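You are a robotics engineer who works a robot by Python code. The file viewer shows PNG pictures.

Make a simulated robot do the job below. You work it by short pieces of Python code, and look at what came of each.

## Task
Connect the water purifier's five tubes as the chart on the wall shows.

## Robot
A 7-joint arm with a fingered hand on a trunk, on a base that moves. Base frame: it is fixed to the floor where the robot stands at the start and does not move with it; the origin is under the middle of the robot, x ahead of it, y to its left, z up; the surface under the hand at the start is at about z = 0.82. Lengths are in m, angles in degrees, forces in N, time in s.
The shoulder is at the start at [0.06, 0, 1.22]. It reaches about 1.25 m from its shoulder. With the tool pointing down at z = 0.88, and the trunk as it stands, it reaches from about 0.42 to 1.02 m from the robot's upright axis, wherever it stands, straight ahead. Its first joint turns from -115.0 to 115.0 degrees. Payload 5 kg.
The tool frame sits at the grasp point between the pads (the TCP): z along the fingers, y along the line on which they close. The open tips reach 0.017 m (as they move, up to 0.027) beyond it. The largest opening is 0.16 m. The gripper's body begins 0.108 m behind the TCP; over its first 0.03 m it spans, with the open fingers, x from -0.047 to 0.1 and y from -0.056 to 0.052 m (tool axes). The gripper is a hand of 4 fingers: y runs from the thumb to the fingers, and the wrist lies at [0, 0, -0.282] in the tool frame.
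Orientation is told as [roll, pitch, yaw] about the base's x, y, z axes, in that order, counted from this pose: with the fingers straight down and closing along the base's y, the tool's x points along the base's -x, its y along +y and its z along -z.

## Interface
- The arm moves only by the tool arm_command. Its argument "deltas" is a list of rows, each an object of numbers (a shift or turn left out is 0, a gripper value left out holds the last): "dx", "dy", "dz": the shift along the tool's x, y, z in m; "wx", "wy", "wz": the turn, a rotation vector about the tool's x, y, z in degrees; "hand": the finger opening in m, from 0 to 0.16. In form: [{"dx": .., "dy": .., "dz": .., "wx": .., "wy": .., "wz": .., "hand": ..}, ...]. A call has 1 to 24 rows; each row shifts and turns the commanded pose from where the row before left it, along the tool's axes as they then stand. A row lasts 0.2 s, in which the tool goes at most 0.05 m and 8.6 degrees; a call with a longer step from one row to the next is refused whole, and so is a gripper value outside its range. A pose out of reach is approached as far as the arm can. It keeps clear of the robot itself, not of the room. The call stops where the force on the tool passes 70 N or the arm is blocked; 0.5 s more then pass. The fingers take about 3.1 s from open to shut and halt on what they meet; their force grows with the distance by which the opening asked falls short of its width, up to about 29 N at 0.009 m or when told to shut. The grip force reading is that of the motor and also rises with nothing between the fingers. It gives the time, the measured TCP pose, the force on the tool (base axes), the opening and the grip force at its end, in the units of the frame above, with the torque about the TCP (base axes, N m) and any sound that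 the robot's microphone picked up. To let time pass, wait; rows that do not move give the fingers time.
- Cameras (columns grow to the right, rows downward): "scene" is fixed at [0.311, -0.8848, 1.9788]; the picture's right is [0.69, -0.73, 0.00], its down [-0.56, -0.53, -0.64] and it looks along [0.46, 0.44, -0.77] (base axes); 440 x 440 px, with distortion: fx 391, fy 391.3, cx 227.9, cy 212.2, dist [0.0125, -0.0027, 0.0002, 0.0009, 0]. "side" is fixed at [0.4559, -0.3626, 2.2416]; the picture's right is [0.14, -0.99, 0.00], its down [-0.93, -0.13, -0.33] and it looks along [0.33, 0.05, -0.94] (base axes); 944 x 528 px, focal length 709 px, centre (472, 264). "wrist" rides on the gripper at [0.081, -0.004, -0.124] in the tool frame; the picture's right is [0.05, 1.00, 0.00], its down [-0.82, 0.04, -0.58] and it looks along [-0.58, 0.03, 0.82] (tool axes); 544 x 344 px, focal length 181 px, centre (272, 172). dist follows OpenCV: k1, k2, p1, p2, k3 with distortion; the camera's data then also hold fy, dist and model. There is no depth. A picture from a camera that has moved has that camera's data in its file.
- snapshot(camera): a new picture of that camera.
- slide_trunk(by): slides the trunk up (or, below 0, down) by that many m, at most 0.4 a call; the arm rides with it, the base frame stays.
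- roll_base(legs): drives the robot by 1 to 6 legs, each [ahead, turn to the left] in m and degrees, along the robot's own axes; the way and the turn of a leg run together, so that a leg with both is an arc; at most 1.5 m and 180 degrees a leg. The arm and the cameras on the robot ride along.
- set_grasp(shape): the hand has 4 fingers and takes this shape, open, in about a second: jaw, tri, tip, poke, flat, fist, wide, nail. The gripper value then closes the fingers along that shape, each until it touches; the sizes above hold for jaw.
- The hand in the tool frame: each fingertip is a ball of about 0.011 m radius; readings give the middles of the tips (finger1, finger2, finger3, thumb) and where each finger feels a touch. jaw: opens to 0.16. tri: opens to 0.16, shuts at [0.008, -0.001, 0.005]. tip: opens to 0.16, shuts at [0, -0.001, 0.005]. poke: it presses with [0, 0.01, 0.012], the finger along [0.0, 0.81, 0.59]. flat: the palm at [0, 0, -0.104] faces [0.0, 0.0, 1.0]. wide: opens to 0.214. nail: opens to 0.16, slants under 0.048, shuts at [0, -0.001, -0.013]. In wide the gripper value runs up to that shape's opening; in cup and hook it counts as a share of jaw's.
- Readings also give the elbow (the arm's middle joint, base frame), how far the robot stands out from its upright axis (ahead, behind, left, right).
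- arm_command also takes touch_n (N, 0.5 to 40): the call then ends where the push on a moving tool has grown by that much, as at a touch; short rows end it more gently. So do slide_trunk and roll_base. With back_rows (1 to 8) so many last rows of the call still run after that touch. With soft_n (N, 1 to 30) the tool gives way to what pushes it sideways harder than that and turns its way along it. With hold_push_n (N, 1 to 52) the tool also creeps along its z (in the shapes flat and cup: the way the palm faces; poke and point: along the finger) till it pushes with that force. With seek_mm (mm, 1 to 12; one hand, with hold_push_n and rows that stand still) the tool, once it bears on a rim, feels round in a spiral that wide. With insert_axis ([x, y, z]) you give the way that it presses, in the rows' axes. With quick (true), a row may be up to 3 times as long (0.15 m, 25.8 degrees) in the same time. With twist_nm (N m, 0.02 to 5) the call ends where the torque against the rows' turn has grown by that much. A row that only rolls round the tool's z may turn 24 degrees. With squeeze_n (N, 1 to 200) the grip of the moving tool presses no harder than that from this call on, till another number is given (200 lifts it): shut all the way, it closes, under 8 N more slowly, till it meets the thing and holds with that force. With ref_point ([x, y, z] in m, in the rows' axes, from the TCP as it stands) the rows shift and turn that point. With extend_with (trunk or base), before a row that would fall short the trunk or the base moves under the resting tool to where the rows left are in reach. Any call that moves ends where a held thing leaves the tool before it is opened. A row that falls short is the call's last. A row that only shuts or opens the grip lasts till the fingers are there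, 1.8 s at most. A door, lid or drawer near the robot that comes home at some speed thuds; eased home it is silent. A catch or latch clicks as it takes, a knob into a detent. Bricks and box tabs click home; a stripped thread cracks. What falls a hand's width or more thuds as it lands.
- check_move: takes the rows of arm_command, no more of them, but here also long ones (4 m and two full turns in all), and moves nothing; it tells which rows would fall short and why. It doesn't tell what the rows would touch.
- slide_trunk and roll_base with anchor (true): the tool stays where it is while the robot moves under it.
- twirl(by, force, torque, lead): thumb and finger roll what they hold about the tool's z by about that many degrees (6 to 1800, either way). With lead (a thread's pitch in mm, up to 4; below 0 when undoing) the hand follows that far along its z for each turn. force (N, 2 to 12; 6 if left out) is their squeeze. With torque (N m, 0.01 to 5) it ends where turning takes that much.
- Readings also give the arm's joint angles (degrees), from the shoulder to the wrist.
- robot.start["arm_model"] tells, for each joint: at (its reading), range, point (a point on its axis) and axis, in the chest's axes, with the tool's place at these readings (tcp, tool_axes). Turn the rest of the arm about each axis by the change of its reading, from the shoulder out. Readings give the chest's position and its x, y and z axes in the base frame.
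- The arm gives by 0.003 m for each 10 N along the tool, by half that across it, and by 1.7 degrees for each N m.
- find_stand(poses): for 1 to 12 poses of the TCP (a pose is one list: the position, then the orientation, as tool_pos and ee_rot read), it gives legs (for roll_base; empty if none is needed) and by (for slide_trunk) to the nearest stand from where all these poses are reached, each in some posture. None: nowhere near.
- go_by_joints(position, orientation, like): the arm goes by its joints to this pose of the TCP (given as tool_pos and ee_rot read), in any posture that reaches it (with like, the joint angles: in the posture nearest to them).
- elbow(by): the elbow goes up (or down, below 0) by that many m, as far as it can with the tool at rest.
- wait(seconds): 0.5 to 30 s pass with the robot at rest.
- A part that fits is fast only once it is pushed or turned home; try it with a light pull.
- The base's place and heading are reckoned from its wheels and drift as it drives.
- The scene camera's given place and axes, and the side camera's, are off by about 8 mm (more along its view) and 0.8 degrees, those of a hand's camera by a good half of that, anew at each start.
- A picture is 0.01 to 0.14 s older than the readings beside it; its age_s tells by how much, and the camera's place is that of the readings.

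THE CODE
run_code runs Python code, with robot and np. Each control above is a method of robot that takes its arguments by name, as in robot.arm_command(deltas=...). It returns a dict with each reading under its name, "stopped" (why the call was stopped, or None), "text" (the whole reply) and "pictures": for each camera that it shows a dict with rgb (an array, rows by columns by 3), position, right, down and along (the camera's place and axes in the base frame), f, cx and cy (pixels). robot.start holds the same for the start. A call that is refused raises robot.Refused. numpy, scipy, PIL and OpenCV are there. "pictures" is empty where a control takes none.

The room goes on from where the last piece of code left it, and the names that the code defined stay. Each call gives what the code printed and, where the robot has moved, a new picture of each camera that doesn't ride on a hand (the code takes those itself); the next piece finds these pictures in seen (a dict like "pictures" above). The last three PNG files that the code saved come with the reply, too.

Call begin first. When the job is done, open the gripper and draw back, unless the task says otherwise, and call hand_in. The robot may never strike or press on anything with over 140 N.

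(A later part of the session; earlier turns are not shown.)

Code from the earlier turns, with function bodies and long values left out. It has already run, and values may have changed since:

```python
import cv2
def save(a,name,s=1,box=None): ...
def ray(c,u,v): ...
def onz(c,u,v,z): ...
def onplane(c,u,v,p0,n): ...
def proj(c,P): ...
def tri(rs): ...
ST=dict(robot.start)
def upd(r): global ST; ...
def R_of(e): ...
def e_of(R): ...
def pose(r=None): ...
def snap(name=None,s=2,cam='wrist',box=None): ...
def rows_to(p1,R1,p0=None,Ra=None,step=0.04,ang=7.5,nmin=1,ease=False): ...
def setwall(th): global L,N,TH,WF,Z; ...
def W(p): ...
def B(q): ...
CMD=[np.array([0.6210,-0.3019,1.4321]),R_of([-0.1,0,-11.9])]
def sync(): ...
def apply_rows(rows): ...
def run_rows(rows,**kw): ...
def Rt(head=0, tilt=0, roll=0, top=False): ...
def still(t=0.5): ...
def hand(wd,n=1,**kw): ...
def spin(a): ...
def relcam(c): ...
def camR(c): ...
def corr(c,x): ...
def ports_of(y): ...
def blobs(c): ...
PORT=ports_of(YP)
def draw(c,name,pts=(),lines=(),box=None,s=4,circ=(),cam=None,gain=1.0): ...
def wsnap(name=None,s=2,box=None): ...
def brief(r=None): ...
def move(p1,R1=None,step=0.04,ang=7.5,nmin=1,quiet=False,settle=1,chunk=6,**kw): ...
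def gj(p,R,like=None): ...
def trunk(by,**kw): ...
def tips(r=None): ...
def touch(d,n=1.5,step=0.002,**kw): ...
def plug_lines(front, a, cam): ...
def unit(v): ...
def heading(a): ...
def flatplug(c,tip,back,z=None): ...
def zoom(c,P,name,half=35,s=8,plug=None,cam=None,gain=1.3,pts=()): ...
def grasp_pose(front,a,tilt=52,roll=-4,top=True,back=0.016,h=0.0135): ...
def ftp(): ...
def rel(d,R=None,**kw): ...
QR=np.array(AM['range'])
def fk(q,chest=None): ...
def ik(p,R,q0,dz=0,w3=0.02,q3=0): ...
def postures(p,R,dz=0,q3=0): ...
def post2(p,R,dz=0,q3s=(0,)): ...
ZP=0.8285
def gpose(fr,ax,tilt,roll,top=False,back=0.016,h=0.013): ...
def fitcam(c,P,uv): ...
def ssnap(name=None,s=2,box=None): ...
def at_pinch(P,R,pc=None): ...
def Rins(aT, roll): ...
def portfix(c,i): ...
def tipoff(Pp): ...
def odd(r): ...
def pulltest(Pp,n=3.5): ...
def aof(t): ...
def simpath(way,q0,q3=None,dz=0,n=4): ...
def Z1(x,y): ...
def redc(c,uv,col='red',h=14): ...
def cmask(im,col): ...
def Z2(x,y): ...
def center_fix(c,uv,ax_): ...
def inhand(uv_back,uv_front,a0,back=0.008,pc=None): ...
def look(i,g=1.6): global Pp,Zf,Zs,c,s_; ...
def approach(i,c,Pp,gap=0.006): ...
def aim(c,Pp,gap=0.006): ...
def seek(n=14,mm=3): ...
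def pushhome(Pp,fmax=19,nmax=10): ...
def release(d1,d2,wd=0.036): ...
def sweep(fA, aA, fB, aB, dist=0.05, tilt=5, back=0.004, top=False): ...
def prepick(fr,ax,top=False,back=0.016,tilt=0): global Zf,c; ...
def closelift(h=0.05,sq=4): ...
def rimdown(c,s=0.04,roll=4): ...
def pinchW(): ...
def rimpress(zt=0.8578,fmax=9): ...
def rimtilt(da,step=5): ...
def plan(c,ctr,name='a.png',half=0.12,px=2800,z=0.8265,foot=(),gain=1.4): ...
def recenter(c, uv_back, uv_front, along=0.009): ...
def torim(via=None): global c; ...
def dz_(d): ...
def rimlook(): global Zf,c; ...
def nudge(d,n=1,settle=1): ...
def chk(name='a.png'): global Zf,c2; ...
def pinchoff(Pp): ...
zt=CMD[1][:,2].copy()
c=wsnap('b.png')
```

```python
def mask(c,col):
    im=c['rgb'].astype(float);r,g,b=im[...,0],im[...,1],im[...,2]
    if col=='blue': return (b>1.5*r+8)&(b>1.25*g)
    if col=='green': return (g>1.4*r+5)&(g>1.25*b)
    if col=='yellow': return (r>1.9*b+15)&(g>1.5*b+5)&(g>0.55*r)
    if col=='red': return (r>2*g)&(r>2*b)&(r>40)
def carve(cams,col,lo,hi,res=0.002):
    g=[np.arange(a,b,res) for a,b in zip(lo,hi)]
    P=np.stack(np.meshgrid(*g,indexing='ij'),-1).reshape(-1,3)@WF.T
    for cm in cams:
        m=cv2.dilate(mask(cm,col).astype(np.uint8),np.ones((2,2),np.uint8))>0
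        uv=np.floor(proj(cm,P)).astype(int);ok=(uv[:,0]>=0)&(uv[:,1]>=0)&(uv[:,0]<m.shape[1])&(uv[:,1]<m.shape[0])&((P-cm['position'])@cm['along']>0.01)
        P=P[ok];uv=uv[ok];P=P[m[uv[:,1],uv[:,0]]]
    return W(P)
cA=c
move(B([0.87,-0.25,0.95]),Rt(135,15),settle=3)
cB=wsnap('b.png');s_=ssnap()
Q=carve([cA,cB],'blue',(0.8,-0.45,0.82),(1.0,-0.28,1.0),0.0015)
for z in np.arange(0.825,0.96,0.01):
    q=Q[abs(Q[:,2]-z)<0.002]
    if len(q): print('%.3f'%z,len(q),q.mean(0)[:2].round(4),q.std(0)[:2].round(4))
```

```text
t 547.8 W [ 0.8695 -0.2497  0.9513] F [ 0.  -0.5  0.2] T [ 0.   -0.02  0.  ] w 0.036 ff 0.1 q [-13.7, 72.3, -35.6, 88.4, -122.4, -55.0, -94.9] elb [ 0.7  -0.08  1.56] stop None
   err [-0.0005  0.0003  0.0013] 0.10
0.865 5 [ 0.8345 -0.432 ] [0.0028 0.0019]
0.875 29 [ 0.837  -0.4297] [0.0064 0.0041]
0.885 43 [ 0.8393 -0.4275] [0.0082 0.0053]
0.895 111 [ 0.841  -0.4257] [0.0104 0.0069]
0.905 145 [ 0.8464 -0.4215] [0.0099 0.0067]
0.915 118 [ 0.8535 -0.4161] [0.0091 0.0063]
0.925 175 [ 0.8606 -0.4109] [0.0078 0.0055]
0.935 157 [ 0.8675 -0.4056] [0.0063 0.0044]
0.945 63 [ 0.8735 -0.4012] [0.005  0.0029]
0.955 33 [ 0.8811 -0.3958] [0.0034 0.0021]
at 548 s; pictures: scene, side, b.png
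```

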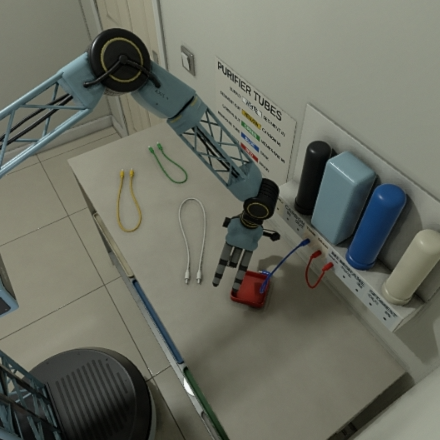

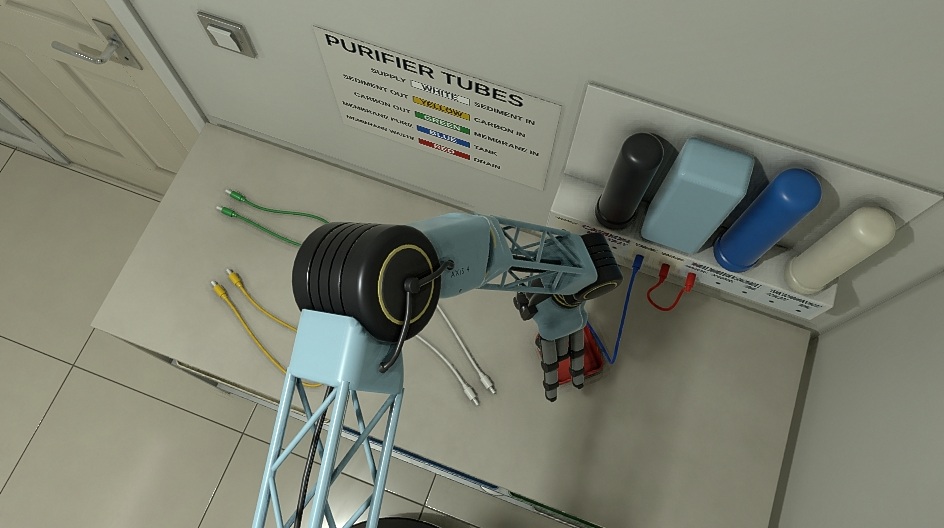

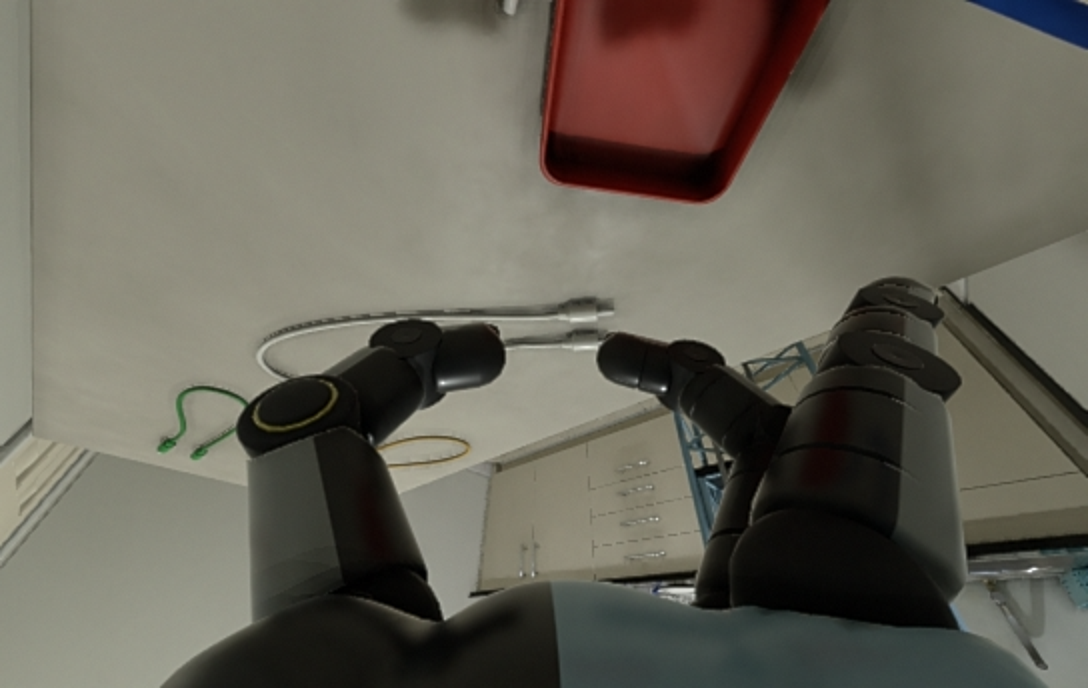

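```python
Q=carve([cA,s_],'blue',(0.8,-0.45,0.82),(1.0,-0.28,1.0),0.0015)
for n_ in np.arange(0.83,0.99,0.01):
    q=Q[abs(Q[:,0]-n_)<0.002]
    if len(q): print('%.3f'%n_,len(q),q.mean(0)[1:].round(4),q.std(0)[1:].round(4))
move(B([0.87,-0.25,0.95]),Rt(100,-20),settle=3)
cB=wsnap('b.png');s_=ssnap()
Q=carve([cA,cB,s_],'blue',(0.8,-0.45,0.82),(1.0,-0.28,1.0),0.0015)
for n_ in np.arange(0.83,0.99,0.01):
    q=Q[abs(Q[:,0]-n_)<0.002]
    if len(q): print('%.3f'%n_,len(q),q.mean(0)[1:].round(4),q.std(0)[1:].round(4))
```

```text
0.860 126 [-0.4094  0.9545] [0.0017 0.0062]
0.870 256 [-0.4044  0.9363] [0.0022 0.0103]
0.880 184 [-0.3987  0.9244] [0.002  0.0106]
0.890 269 [-0.3921  0.916 ] [0.0021 0.01  ]
0.900 273 [-0.3843  0.906 ] [0.0022 0.0097]
0.910 179 [-0.3766  0.8981] [0.002  0.0096]
0.920 257 [-0.3681  0.8921] [0.0021 0.0089]
0.930 210 [-0.3596  0.8845] [0.0022 0.008 ]
0.940 119 [-0.3512  0.8748] [0.0017 0.0075]
t 550.4 W [ 0.8703 -0.2497  0.9511] F [ 0.  -0.2 -1. ] T [-0.02 -0.01  0.  ] w 0.036 ff 0.0 q [-37.9, 77.5, -48.5, 101.6, -111.7, -29.8, -54.5] elb [0.63 0.11 1.52] stop None
   err [0.0003 0.0003 0.0011] 0.19
0.890 2 [-0.3885  0.9122] [0.     0.0007]
0.900 155 [-0.3843  0.9084] [0.0022 0.0058]
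0.910 116 [-0.3768  0.9024] [0.0021 0.006 ]
0.920 158 [-0.3685  0.8956] [0.0022 0.0057]
0.930 183 [-0.3596  0.8862] [0.0023 0.0061]
0.940 119 [-0.3507  0.8768] [0.002  0.0064]
0.950 190 [-0.3383  0.8637] [0.0117 0.0114]
0.960 1263 [-0.3206  0.8448] [0.0087 0.0142]
0.970 342 [-0.3267  0.8305] [0.0055 0.0073]
at 550 s; pictures: scene, side, b.png
```

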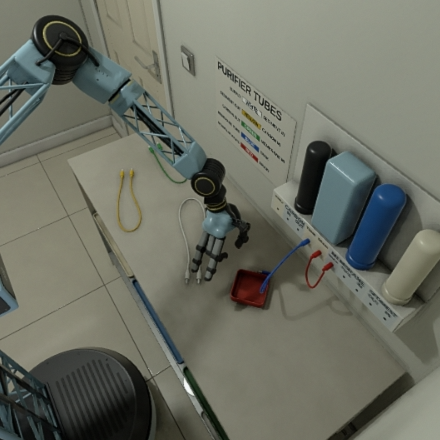

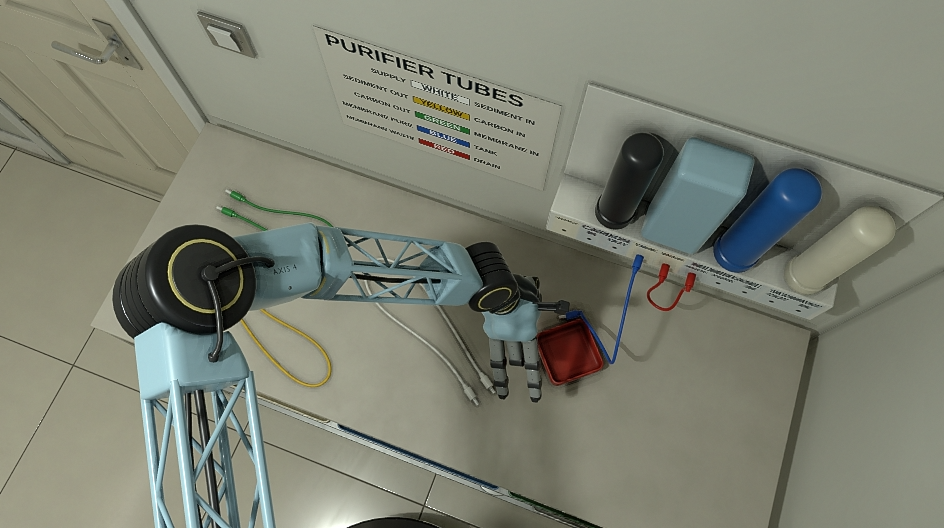

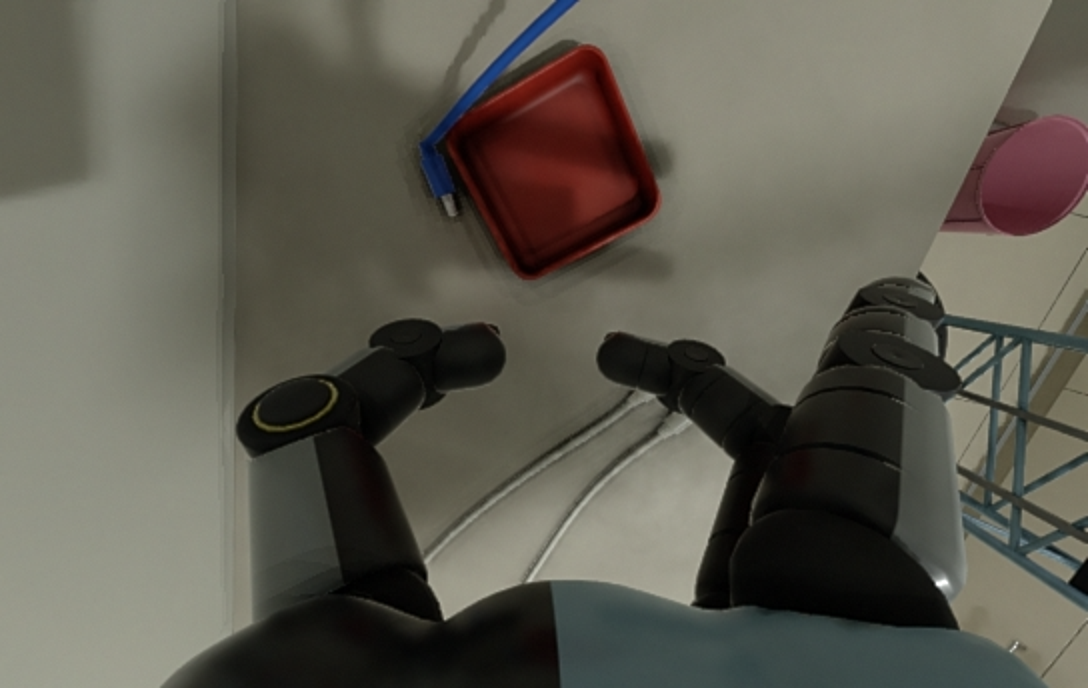

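```python
TP=B([0.912,-0.375,0.900])
R=Rt(30,0)
hand(0.09,0,squeeze_n=6)
move(B([0.87,-0.27,1.06]),Rt(70,0),quiet=True)
move(at_pinch(TP+Z*0.16+B([-0.01,-0.012,0]),R),R,settle=3);ftp()
c=wsnap();s_=ssnap()
draw(c,'b.png',pts=[TP],s=2,gain=1.4)
```

```text
t 555.2 W [ 0.9012 -0.3859  1.0477] F [-0.4  0.   1. ] T [-0.04 -0.02  0.  ] w 0.0907 ff 0.0 q [-18.7, 72.9, -56.5, 93.0, -108.4, -57.1, -3.7] elb [ 0.69 -0.05  1.57] stop None
   err [ 0.0003 -0.0008  0.0007] 0.02
   w 0.0907 ff 0.0 [[0.0299, 0.1212, -0.0114], [0.0004, 0.0548, 0.0058], [-0.0304, 0.1235, -0.016], [0.0004, -0.0576, 0.0041]] None
at 555 s; pictures: scene, side, b.png
```

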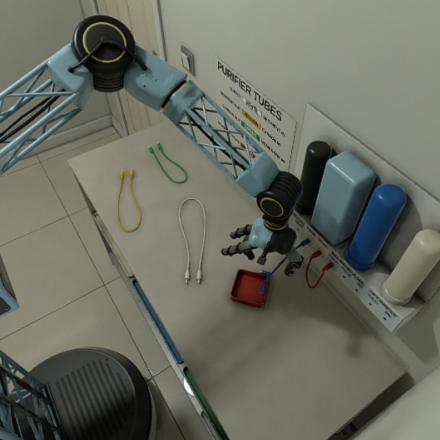

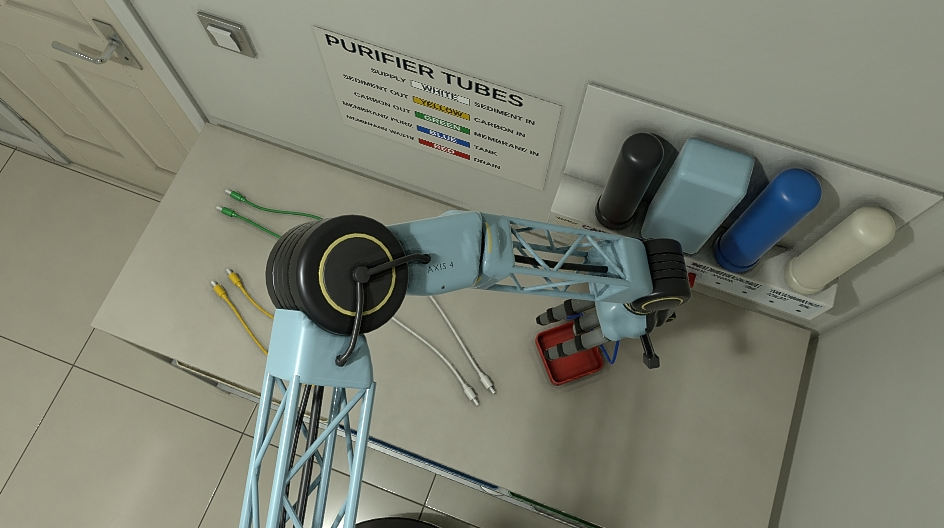

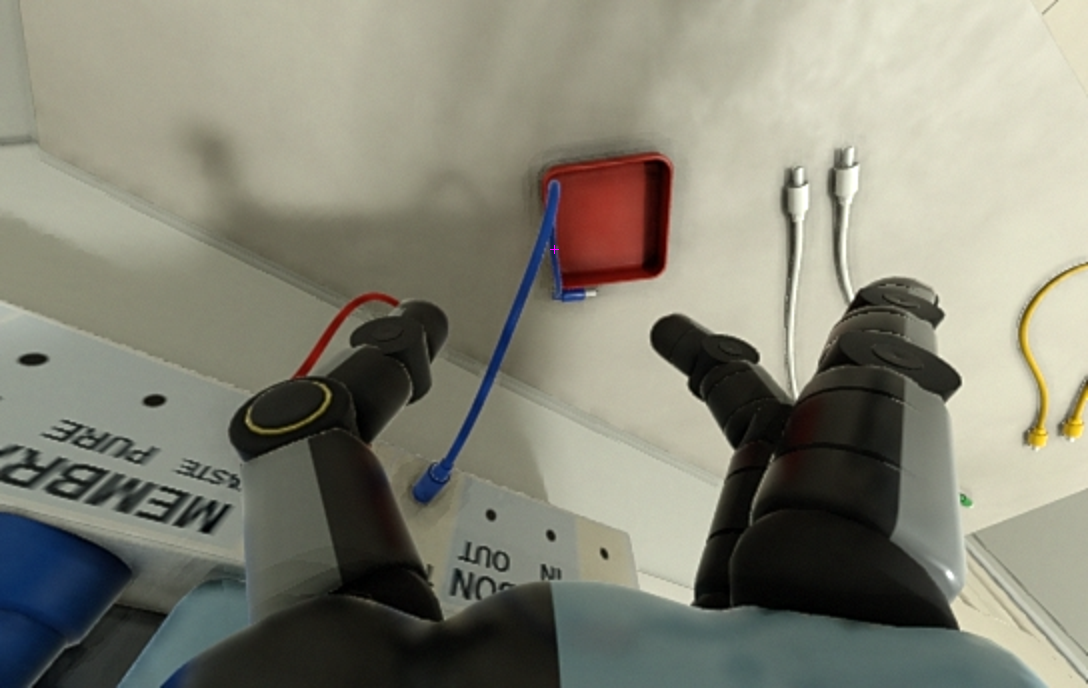

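```python
move(at_pinch(TP+Z*0.07+B([-0.003,-0.004,0]),R),R,step=0.02,quiet=True)
hand(0.04,0)
move(at_pinch(TP+Z*0.03,R),R,step=0.02,quiet=True,settle=2)
c1=wsnap();draw(c1,'a.png',pts=[TP],s=2,gain=1.4)
move(at_pinch(TP,R),R,step=0.015,settle=3)
c=wsnap();s_=ssnap()
draw(c,'b.png',pts=[TP,pinchW()],s=2,gain=1.4)
```

```text
t 561.9 W [ 0.9111 -0.3732  0.8862] F [-0.2  0.7  0.1] T [ 0.02 -0.04  0.02] w 0.0396 ff 0.0 q [-15.1, 85.1, -48.8, 84.0, -101.5, -49.9, -3.0] elb [ 0.71 -0.07  1.46] stop None
   err [ 0.0002 -0.0001 -0.0008] 0.21
at 562 s; pictures: scene, side, a.png, b.png
```

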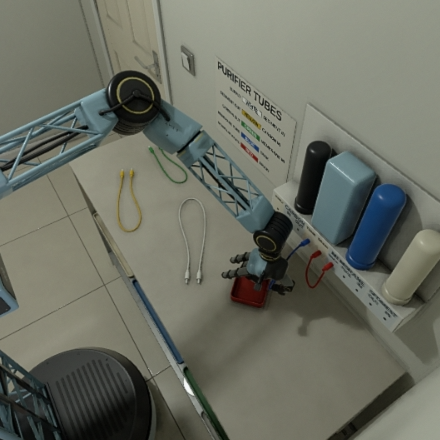

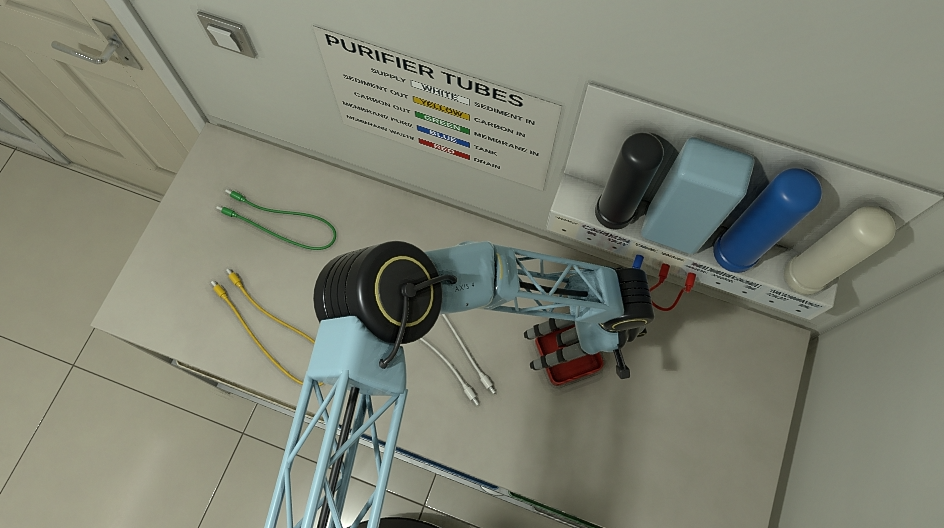

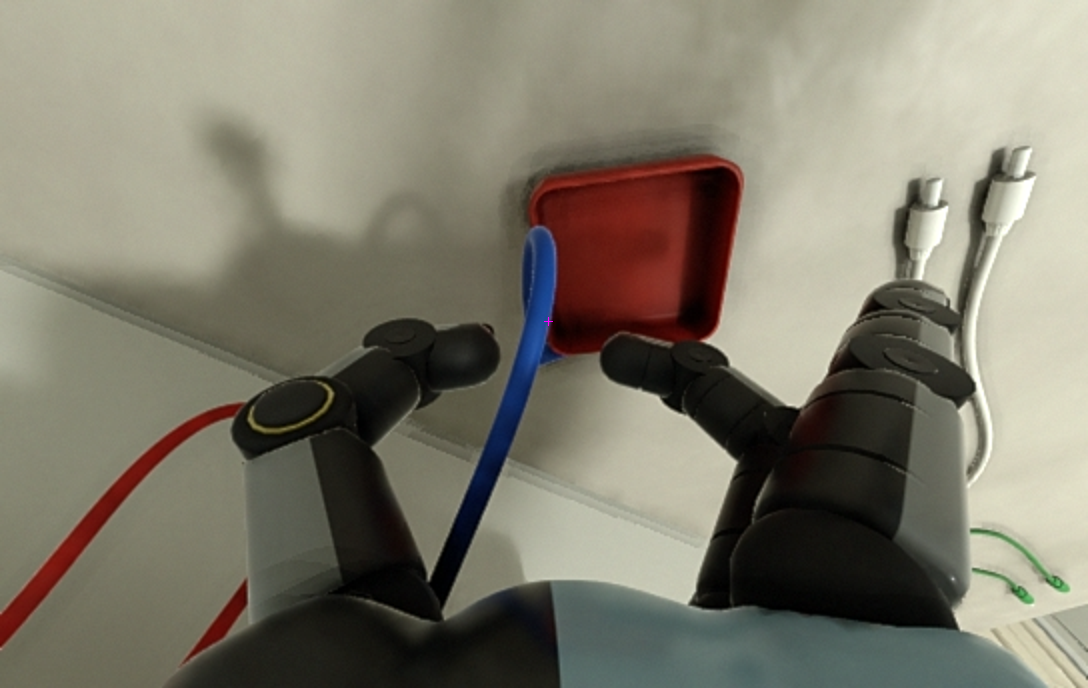

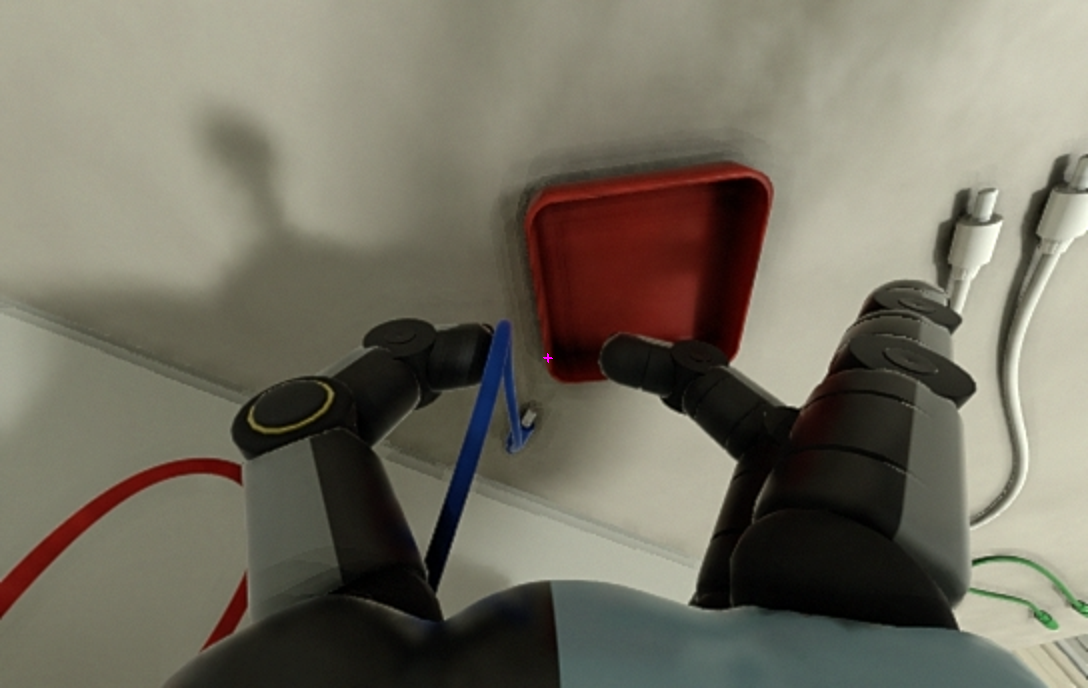

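```python
print(W(onz(c,529/2,410/2,ZP)),W(onz(c,513/2,448/2,ZP)))
move(CMD[0]+CMD[1]@np.array([0.012,-0.012,0]),step=0.01,settle=3)
c1=c;c=wsnap();draw(c,'b.png',pts=[pinchW()],s=2,gain=1.4)
Zf=zoom(c,pinchW(),'a.png',pts=[pinchW()],half=60,s=4,gain=1.8)
```

```text
[ 1.0055 -0.3307  0.8285] [ 1.049  -0.3191  0.8285]
t 563.0 W [ 0.907  -0.3897  0.889 ] F [ 0.6 -0.5  0.4] T [-0.01 -0.06 -0.01] w 0.0396 ff 0.1 q [-13.9, 85.1, -49.0, 83.9, -101.5, -50.1, -4.2] elb [ 0.71 -0.08  1.46] stop None
   err [ 0.0005 -0.0002  0.002 ] 0.14
a.png origin (np.int64(213), np.int64(119)) scale 4
at 563 s; pictures: scene, side, b.png, a.png
```

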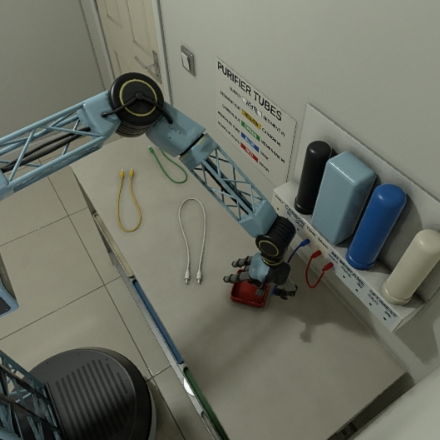

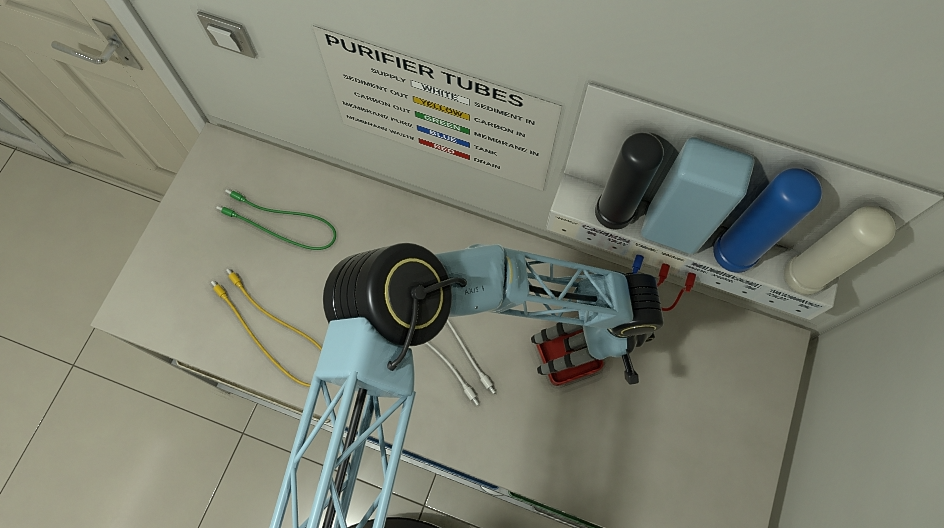

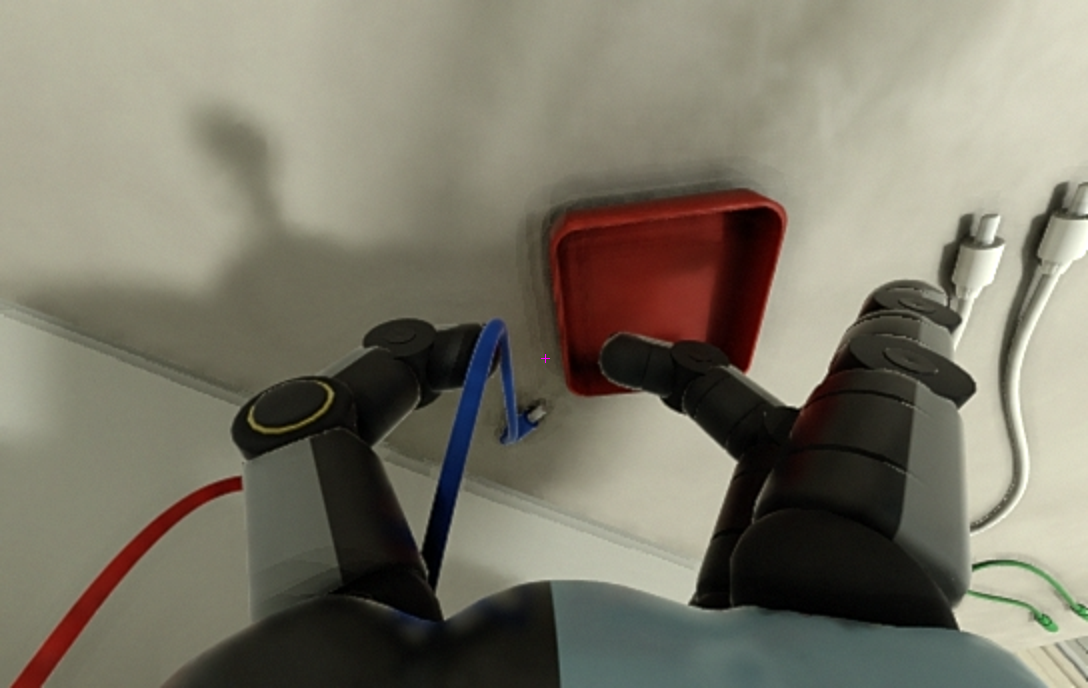

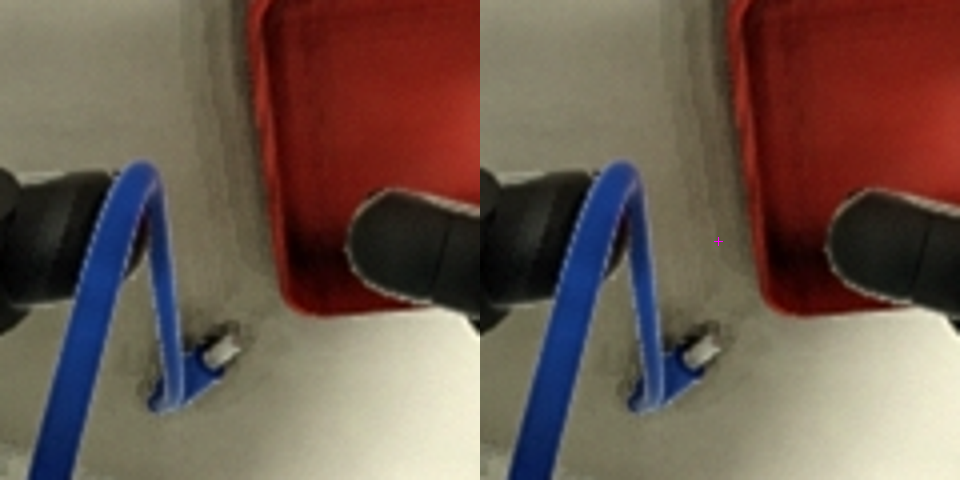

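```python
move(CMD[0]+CMD[1]@np.array([0.006,-0.006,0.006]),step=0.01,settle=1,quiet=True)
r=run_rows([{'hand':0.0},{}],squeeze_n=6);ftp();brief()
c=wsnap();draw(c,'b.png',pts=[pinchW()],s=2,gain=1.4)
Zf=zoom(c,pinchW(),'a.png',half=60,s=6,gain=1.8)
```

```text
w 0.0 ff 6.1 [[0.0301, 0.1137, -0.0064], [-0.0002, 0.0092, -0.0112], [-0.0301, 0.1159, -0.0074], [0.0, -0.0161, -0.0129]] None
t 566.6 W [ 0.9033 -0.3977  0.881 ] F [0.8 0.2 0.7] T [-0.    0.02 -0.01] w 0.0 ff 6.1 q [-13.0, 85.7, -48.8, 83.3, -101.3, -49.9, -4.8] elb [ 0.71 -0.09  1.45] stop None
a.png origin (np.int64(215), np.int64(117)) scale 6
at 567 s; pictures: scene, side, b.png, a.png
```

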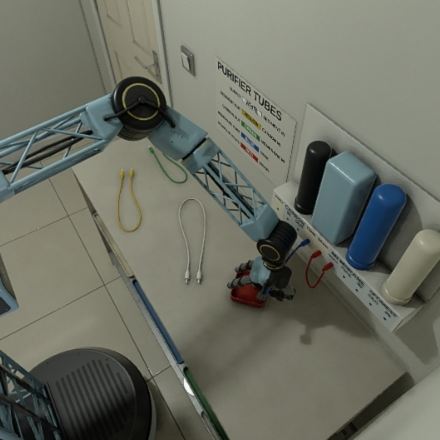

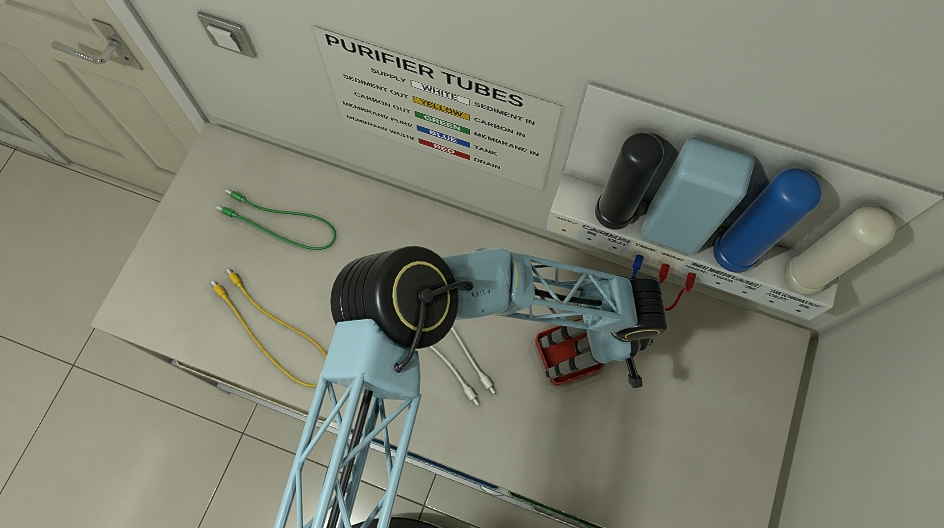

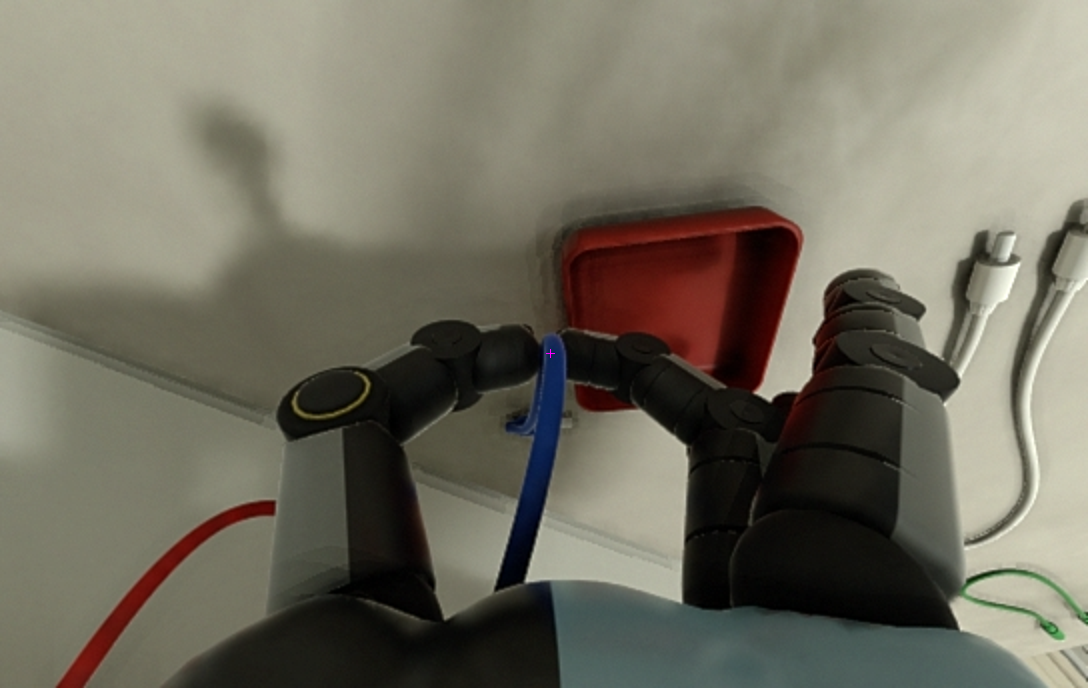

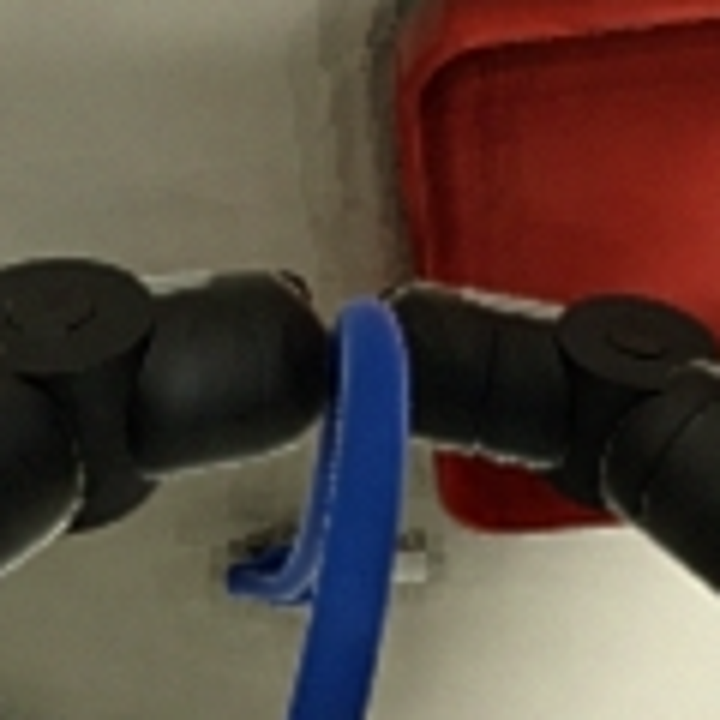

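```python
hand(0.022,0)
c=wsnap();Zf=zoom(c,pinchW(),'c.png',half=50,s=6,gain=1.8)
move(CMD[0]+CMD[1]@np.array([-0.003,0,-0.010]),step=0.01,settle=1,quiet=True)
r=run_rows([{'hand':0.0},{}],squeeze_n=5);ftp();brief()
c=wsnap();draw(c,'b.png',pts=[pinchW()],s=2,gain=1.4)
Zf=zoom(c,pinchW(),'a.png',half=50,s=6,gain=1.8)
```

```text
c.png origin (np.int64(225), np.int64(127)) scale 6
   w 0.0 ff 4.8 [[0.0294, 0.118, -0.0087], [0.0002, 0.0082, -0.0108], [-0.0305, 0.1178, -0.0093], [0.0, -0.014, -0.0132]] None
t 570.7 W [ 0.907  -0.3955  0.8914] F [-0.5  0.4 -0.3] T [ 0.01 -0.03 -0.04] w 0.0 ff 4.8 q [-13.3, 85.0, -49.2, 83.7, -101.7, -50.4, -4.5] elb [ 0.71 -0.09  1.46] stop None
a.png origin (np.int64(225), np.int64(128)) scale 6
at 571 s; pictures: scene, side, c.png, b.png, a.png
```

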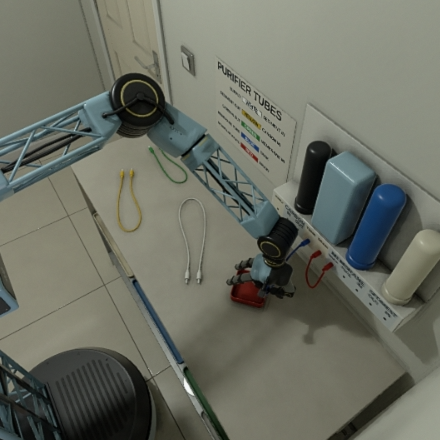

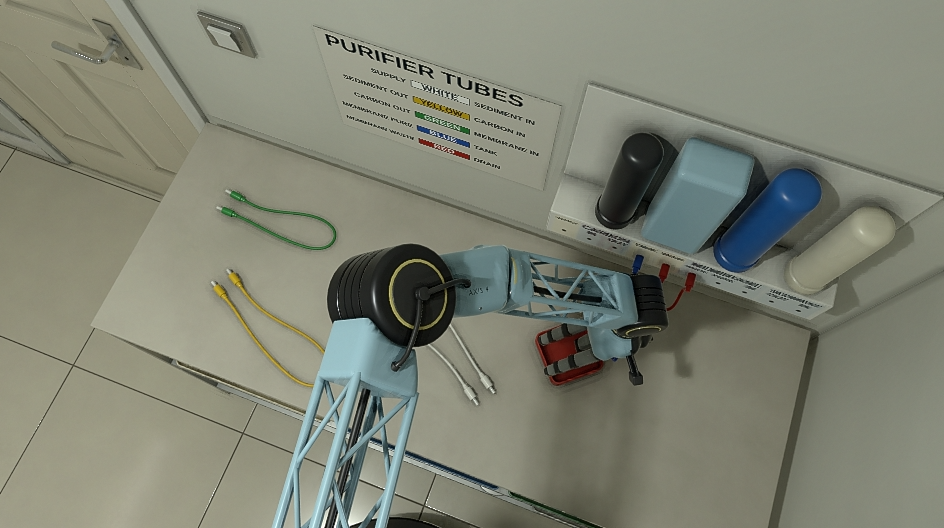

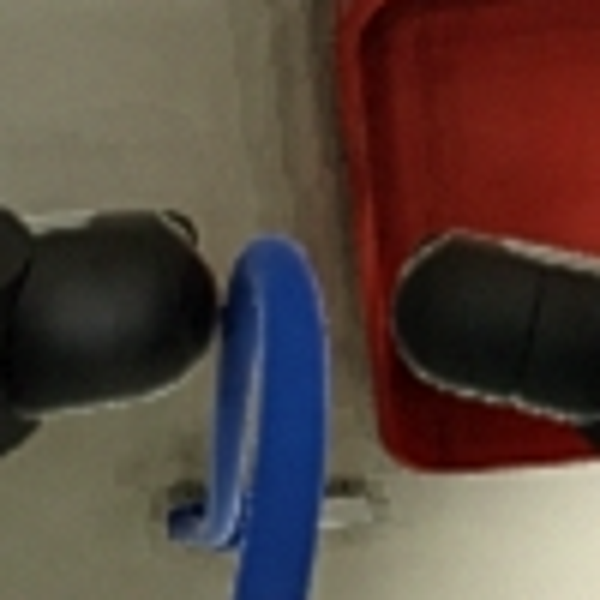

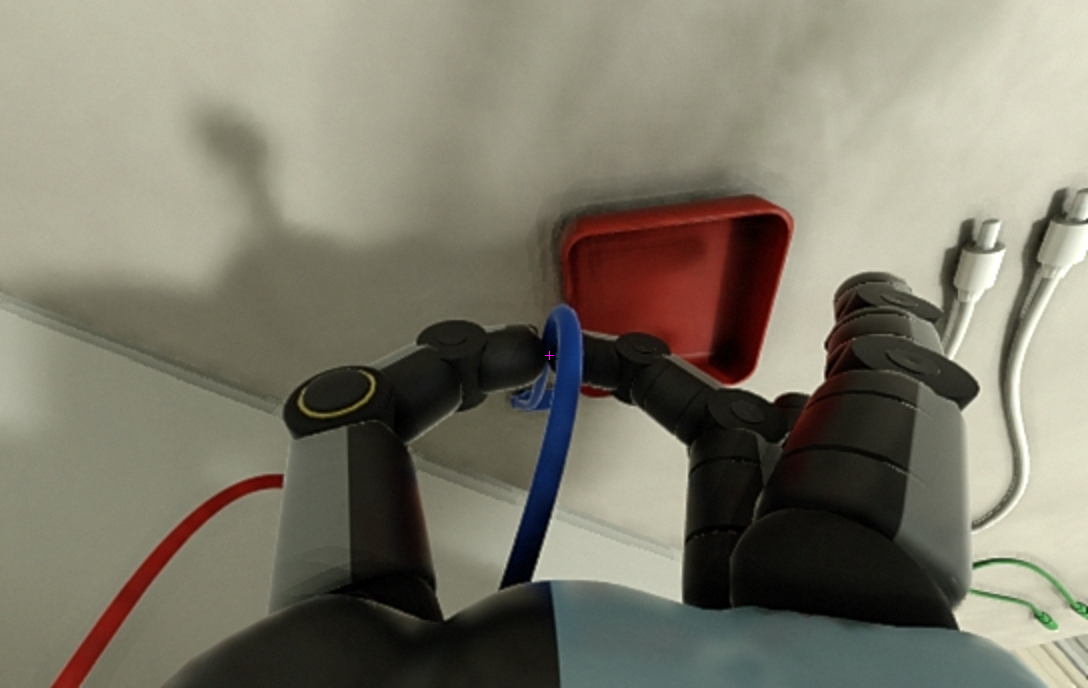

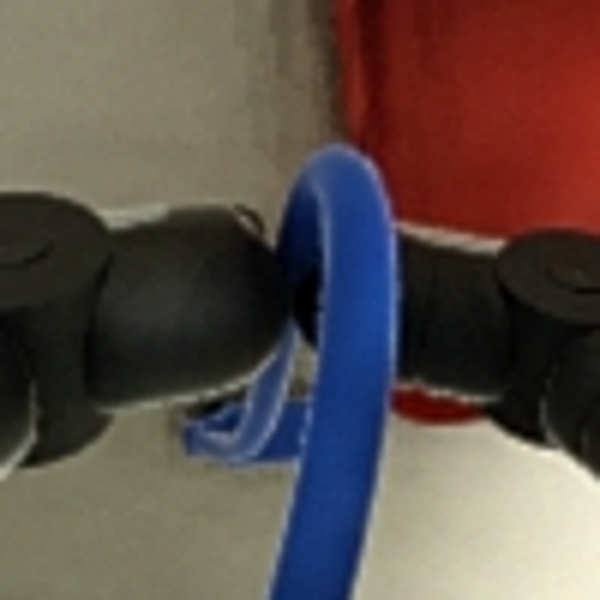

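```python
def tipgap(): f=np.array(ST['fingertips']);return round(float(np.linalg.norm(f[1]-f[3]))*1000,1)
hand(0.022,0)
move(CMD[0]+CMD[1]@np.array([0.003,0,0.010]),step=0.01,settle=2,quiet=True)
r=run_rows([{'hand':0.0},{}],squeeze_n=5);ftp();print(tipgap())
c=wsnap();Zf=zoom(c,pinchW(),'a.png',half=50,s=6,gain=1.8)
```

```text
w 0.0 ff 5.1 [[0.0299, 0.117, -0.0071], [-0.001, 0.0101, -0.0109], [-0.03, 0.1175, -0.0086], [-0.0003, -0.0145, -0.0134]] None
24.7
a.png origin (np.int64(223), np.int64(127)) scale 6
at 575 s; pictures: scene, side, a.png
```

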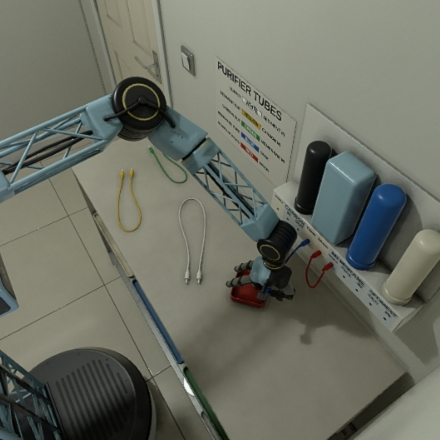

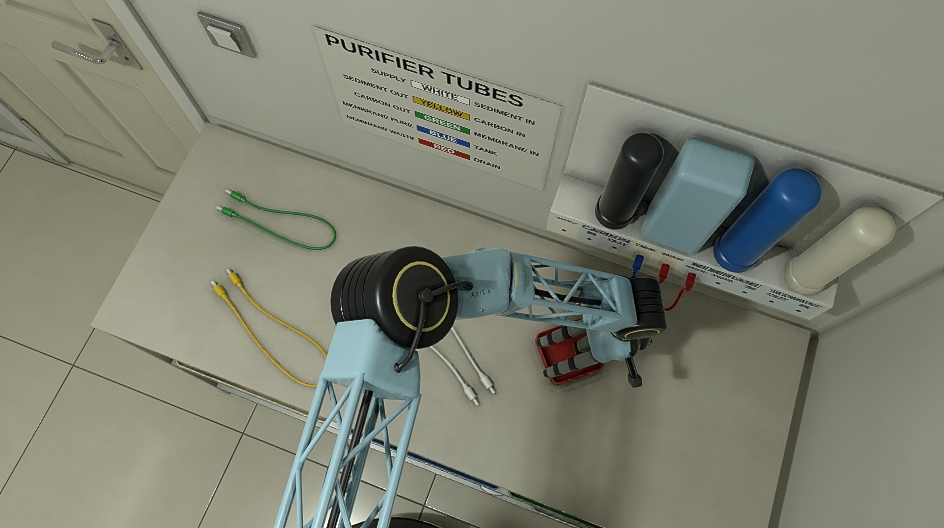

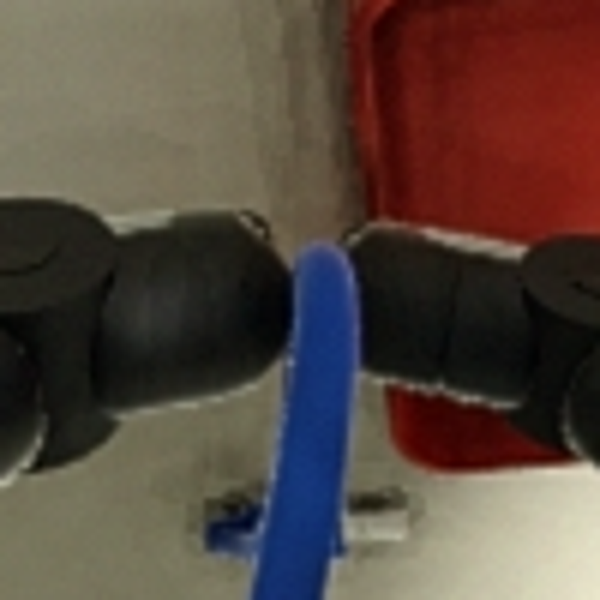

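```python
P0=pinchW()
R=Rt(30,0);move(at_pinch(P0+Z*0.045,R),R,step=0.015,quiet=True);print(tipgap())
c=wsnap('a.png')
R=Rt(30,0);move(at_pinch(B([0.895,-0.31,0.94]),R),R,step=0.012,settle=3);print(tipgap())
c=wsnap('b.png')
```

```text
24.7
t 578.3 W [ 0.8924 -0.3081  0.9266] F [-0.6  0.6 -0.3] T [ 0.02  0.05 -0.01] w 0.0 ff 5.1 q [-22.4, 80.3, -49.3, 92.3, -100.7, -49.5, -2.5] elb [ 0.69 -0.01  1.5 ] stop None
   err [-0.0015 -0.     -0.0004] 0.16
24.7
at 579 s; pictures: scene, side, a.png, b.png
```

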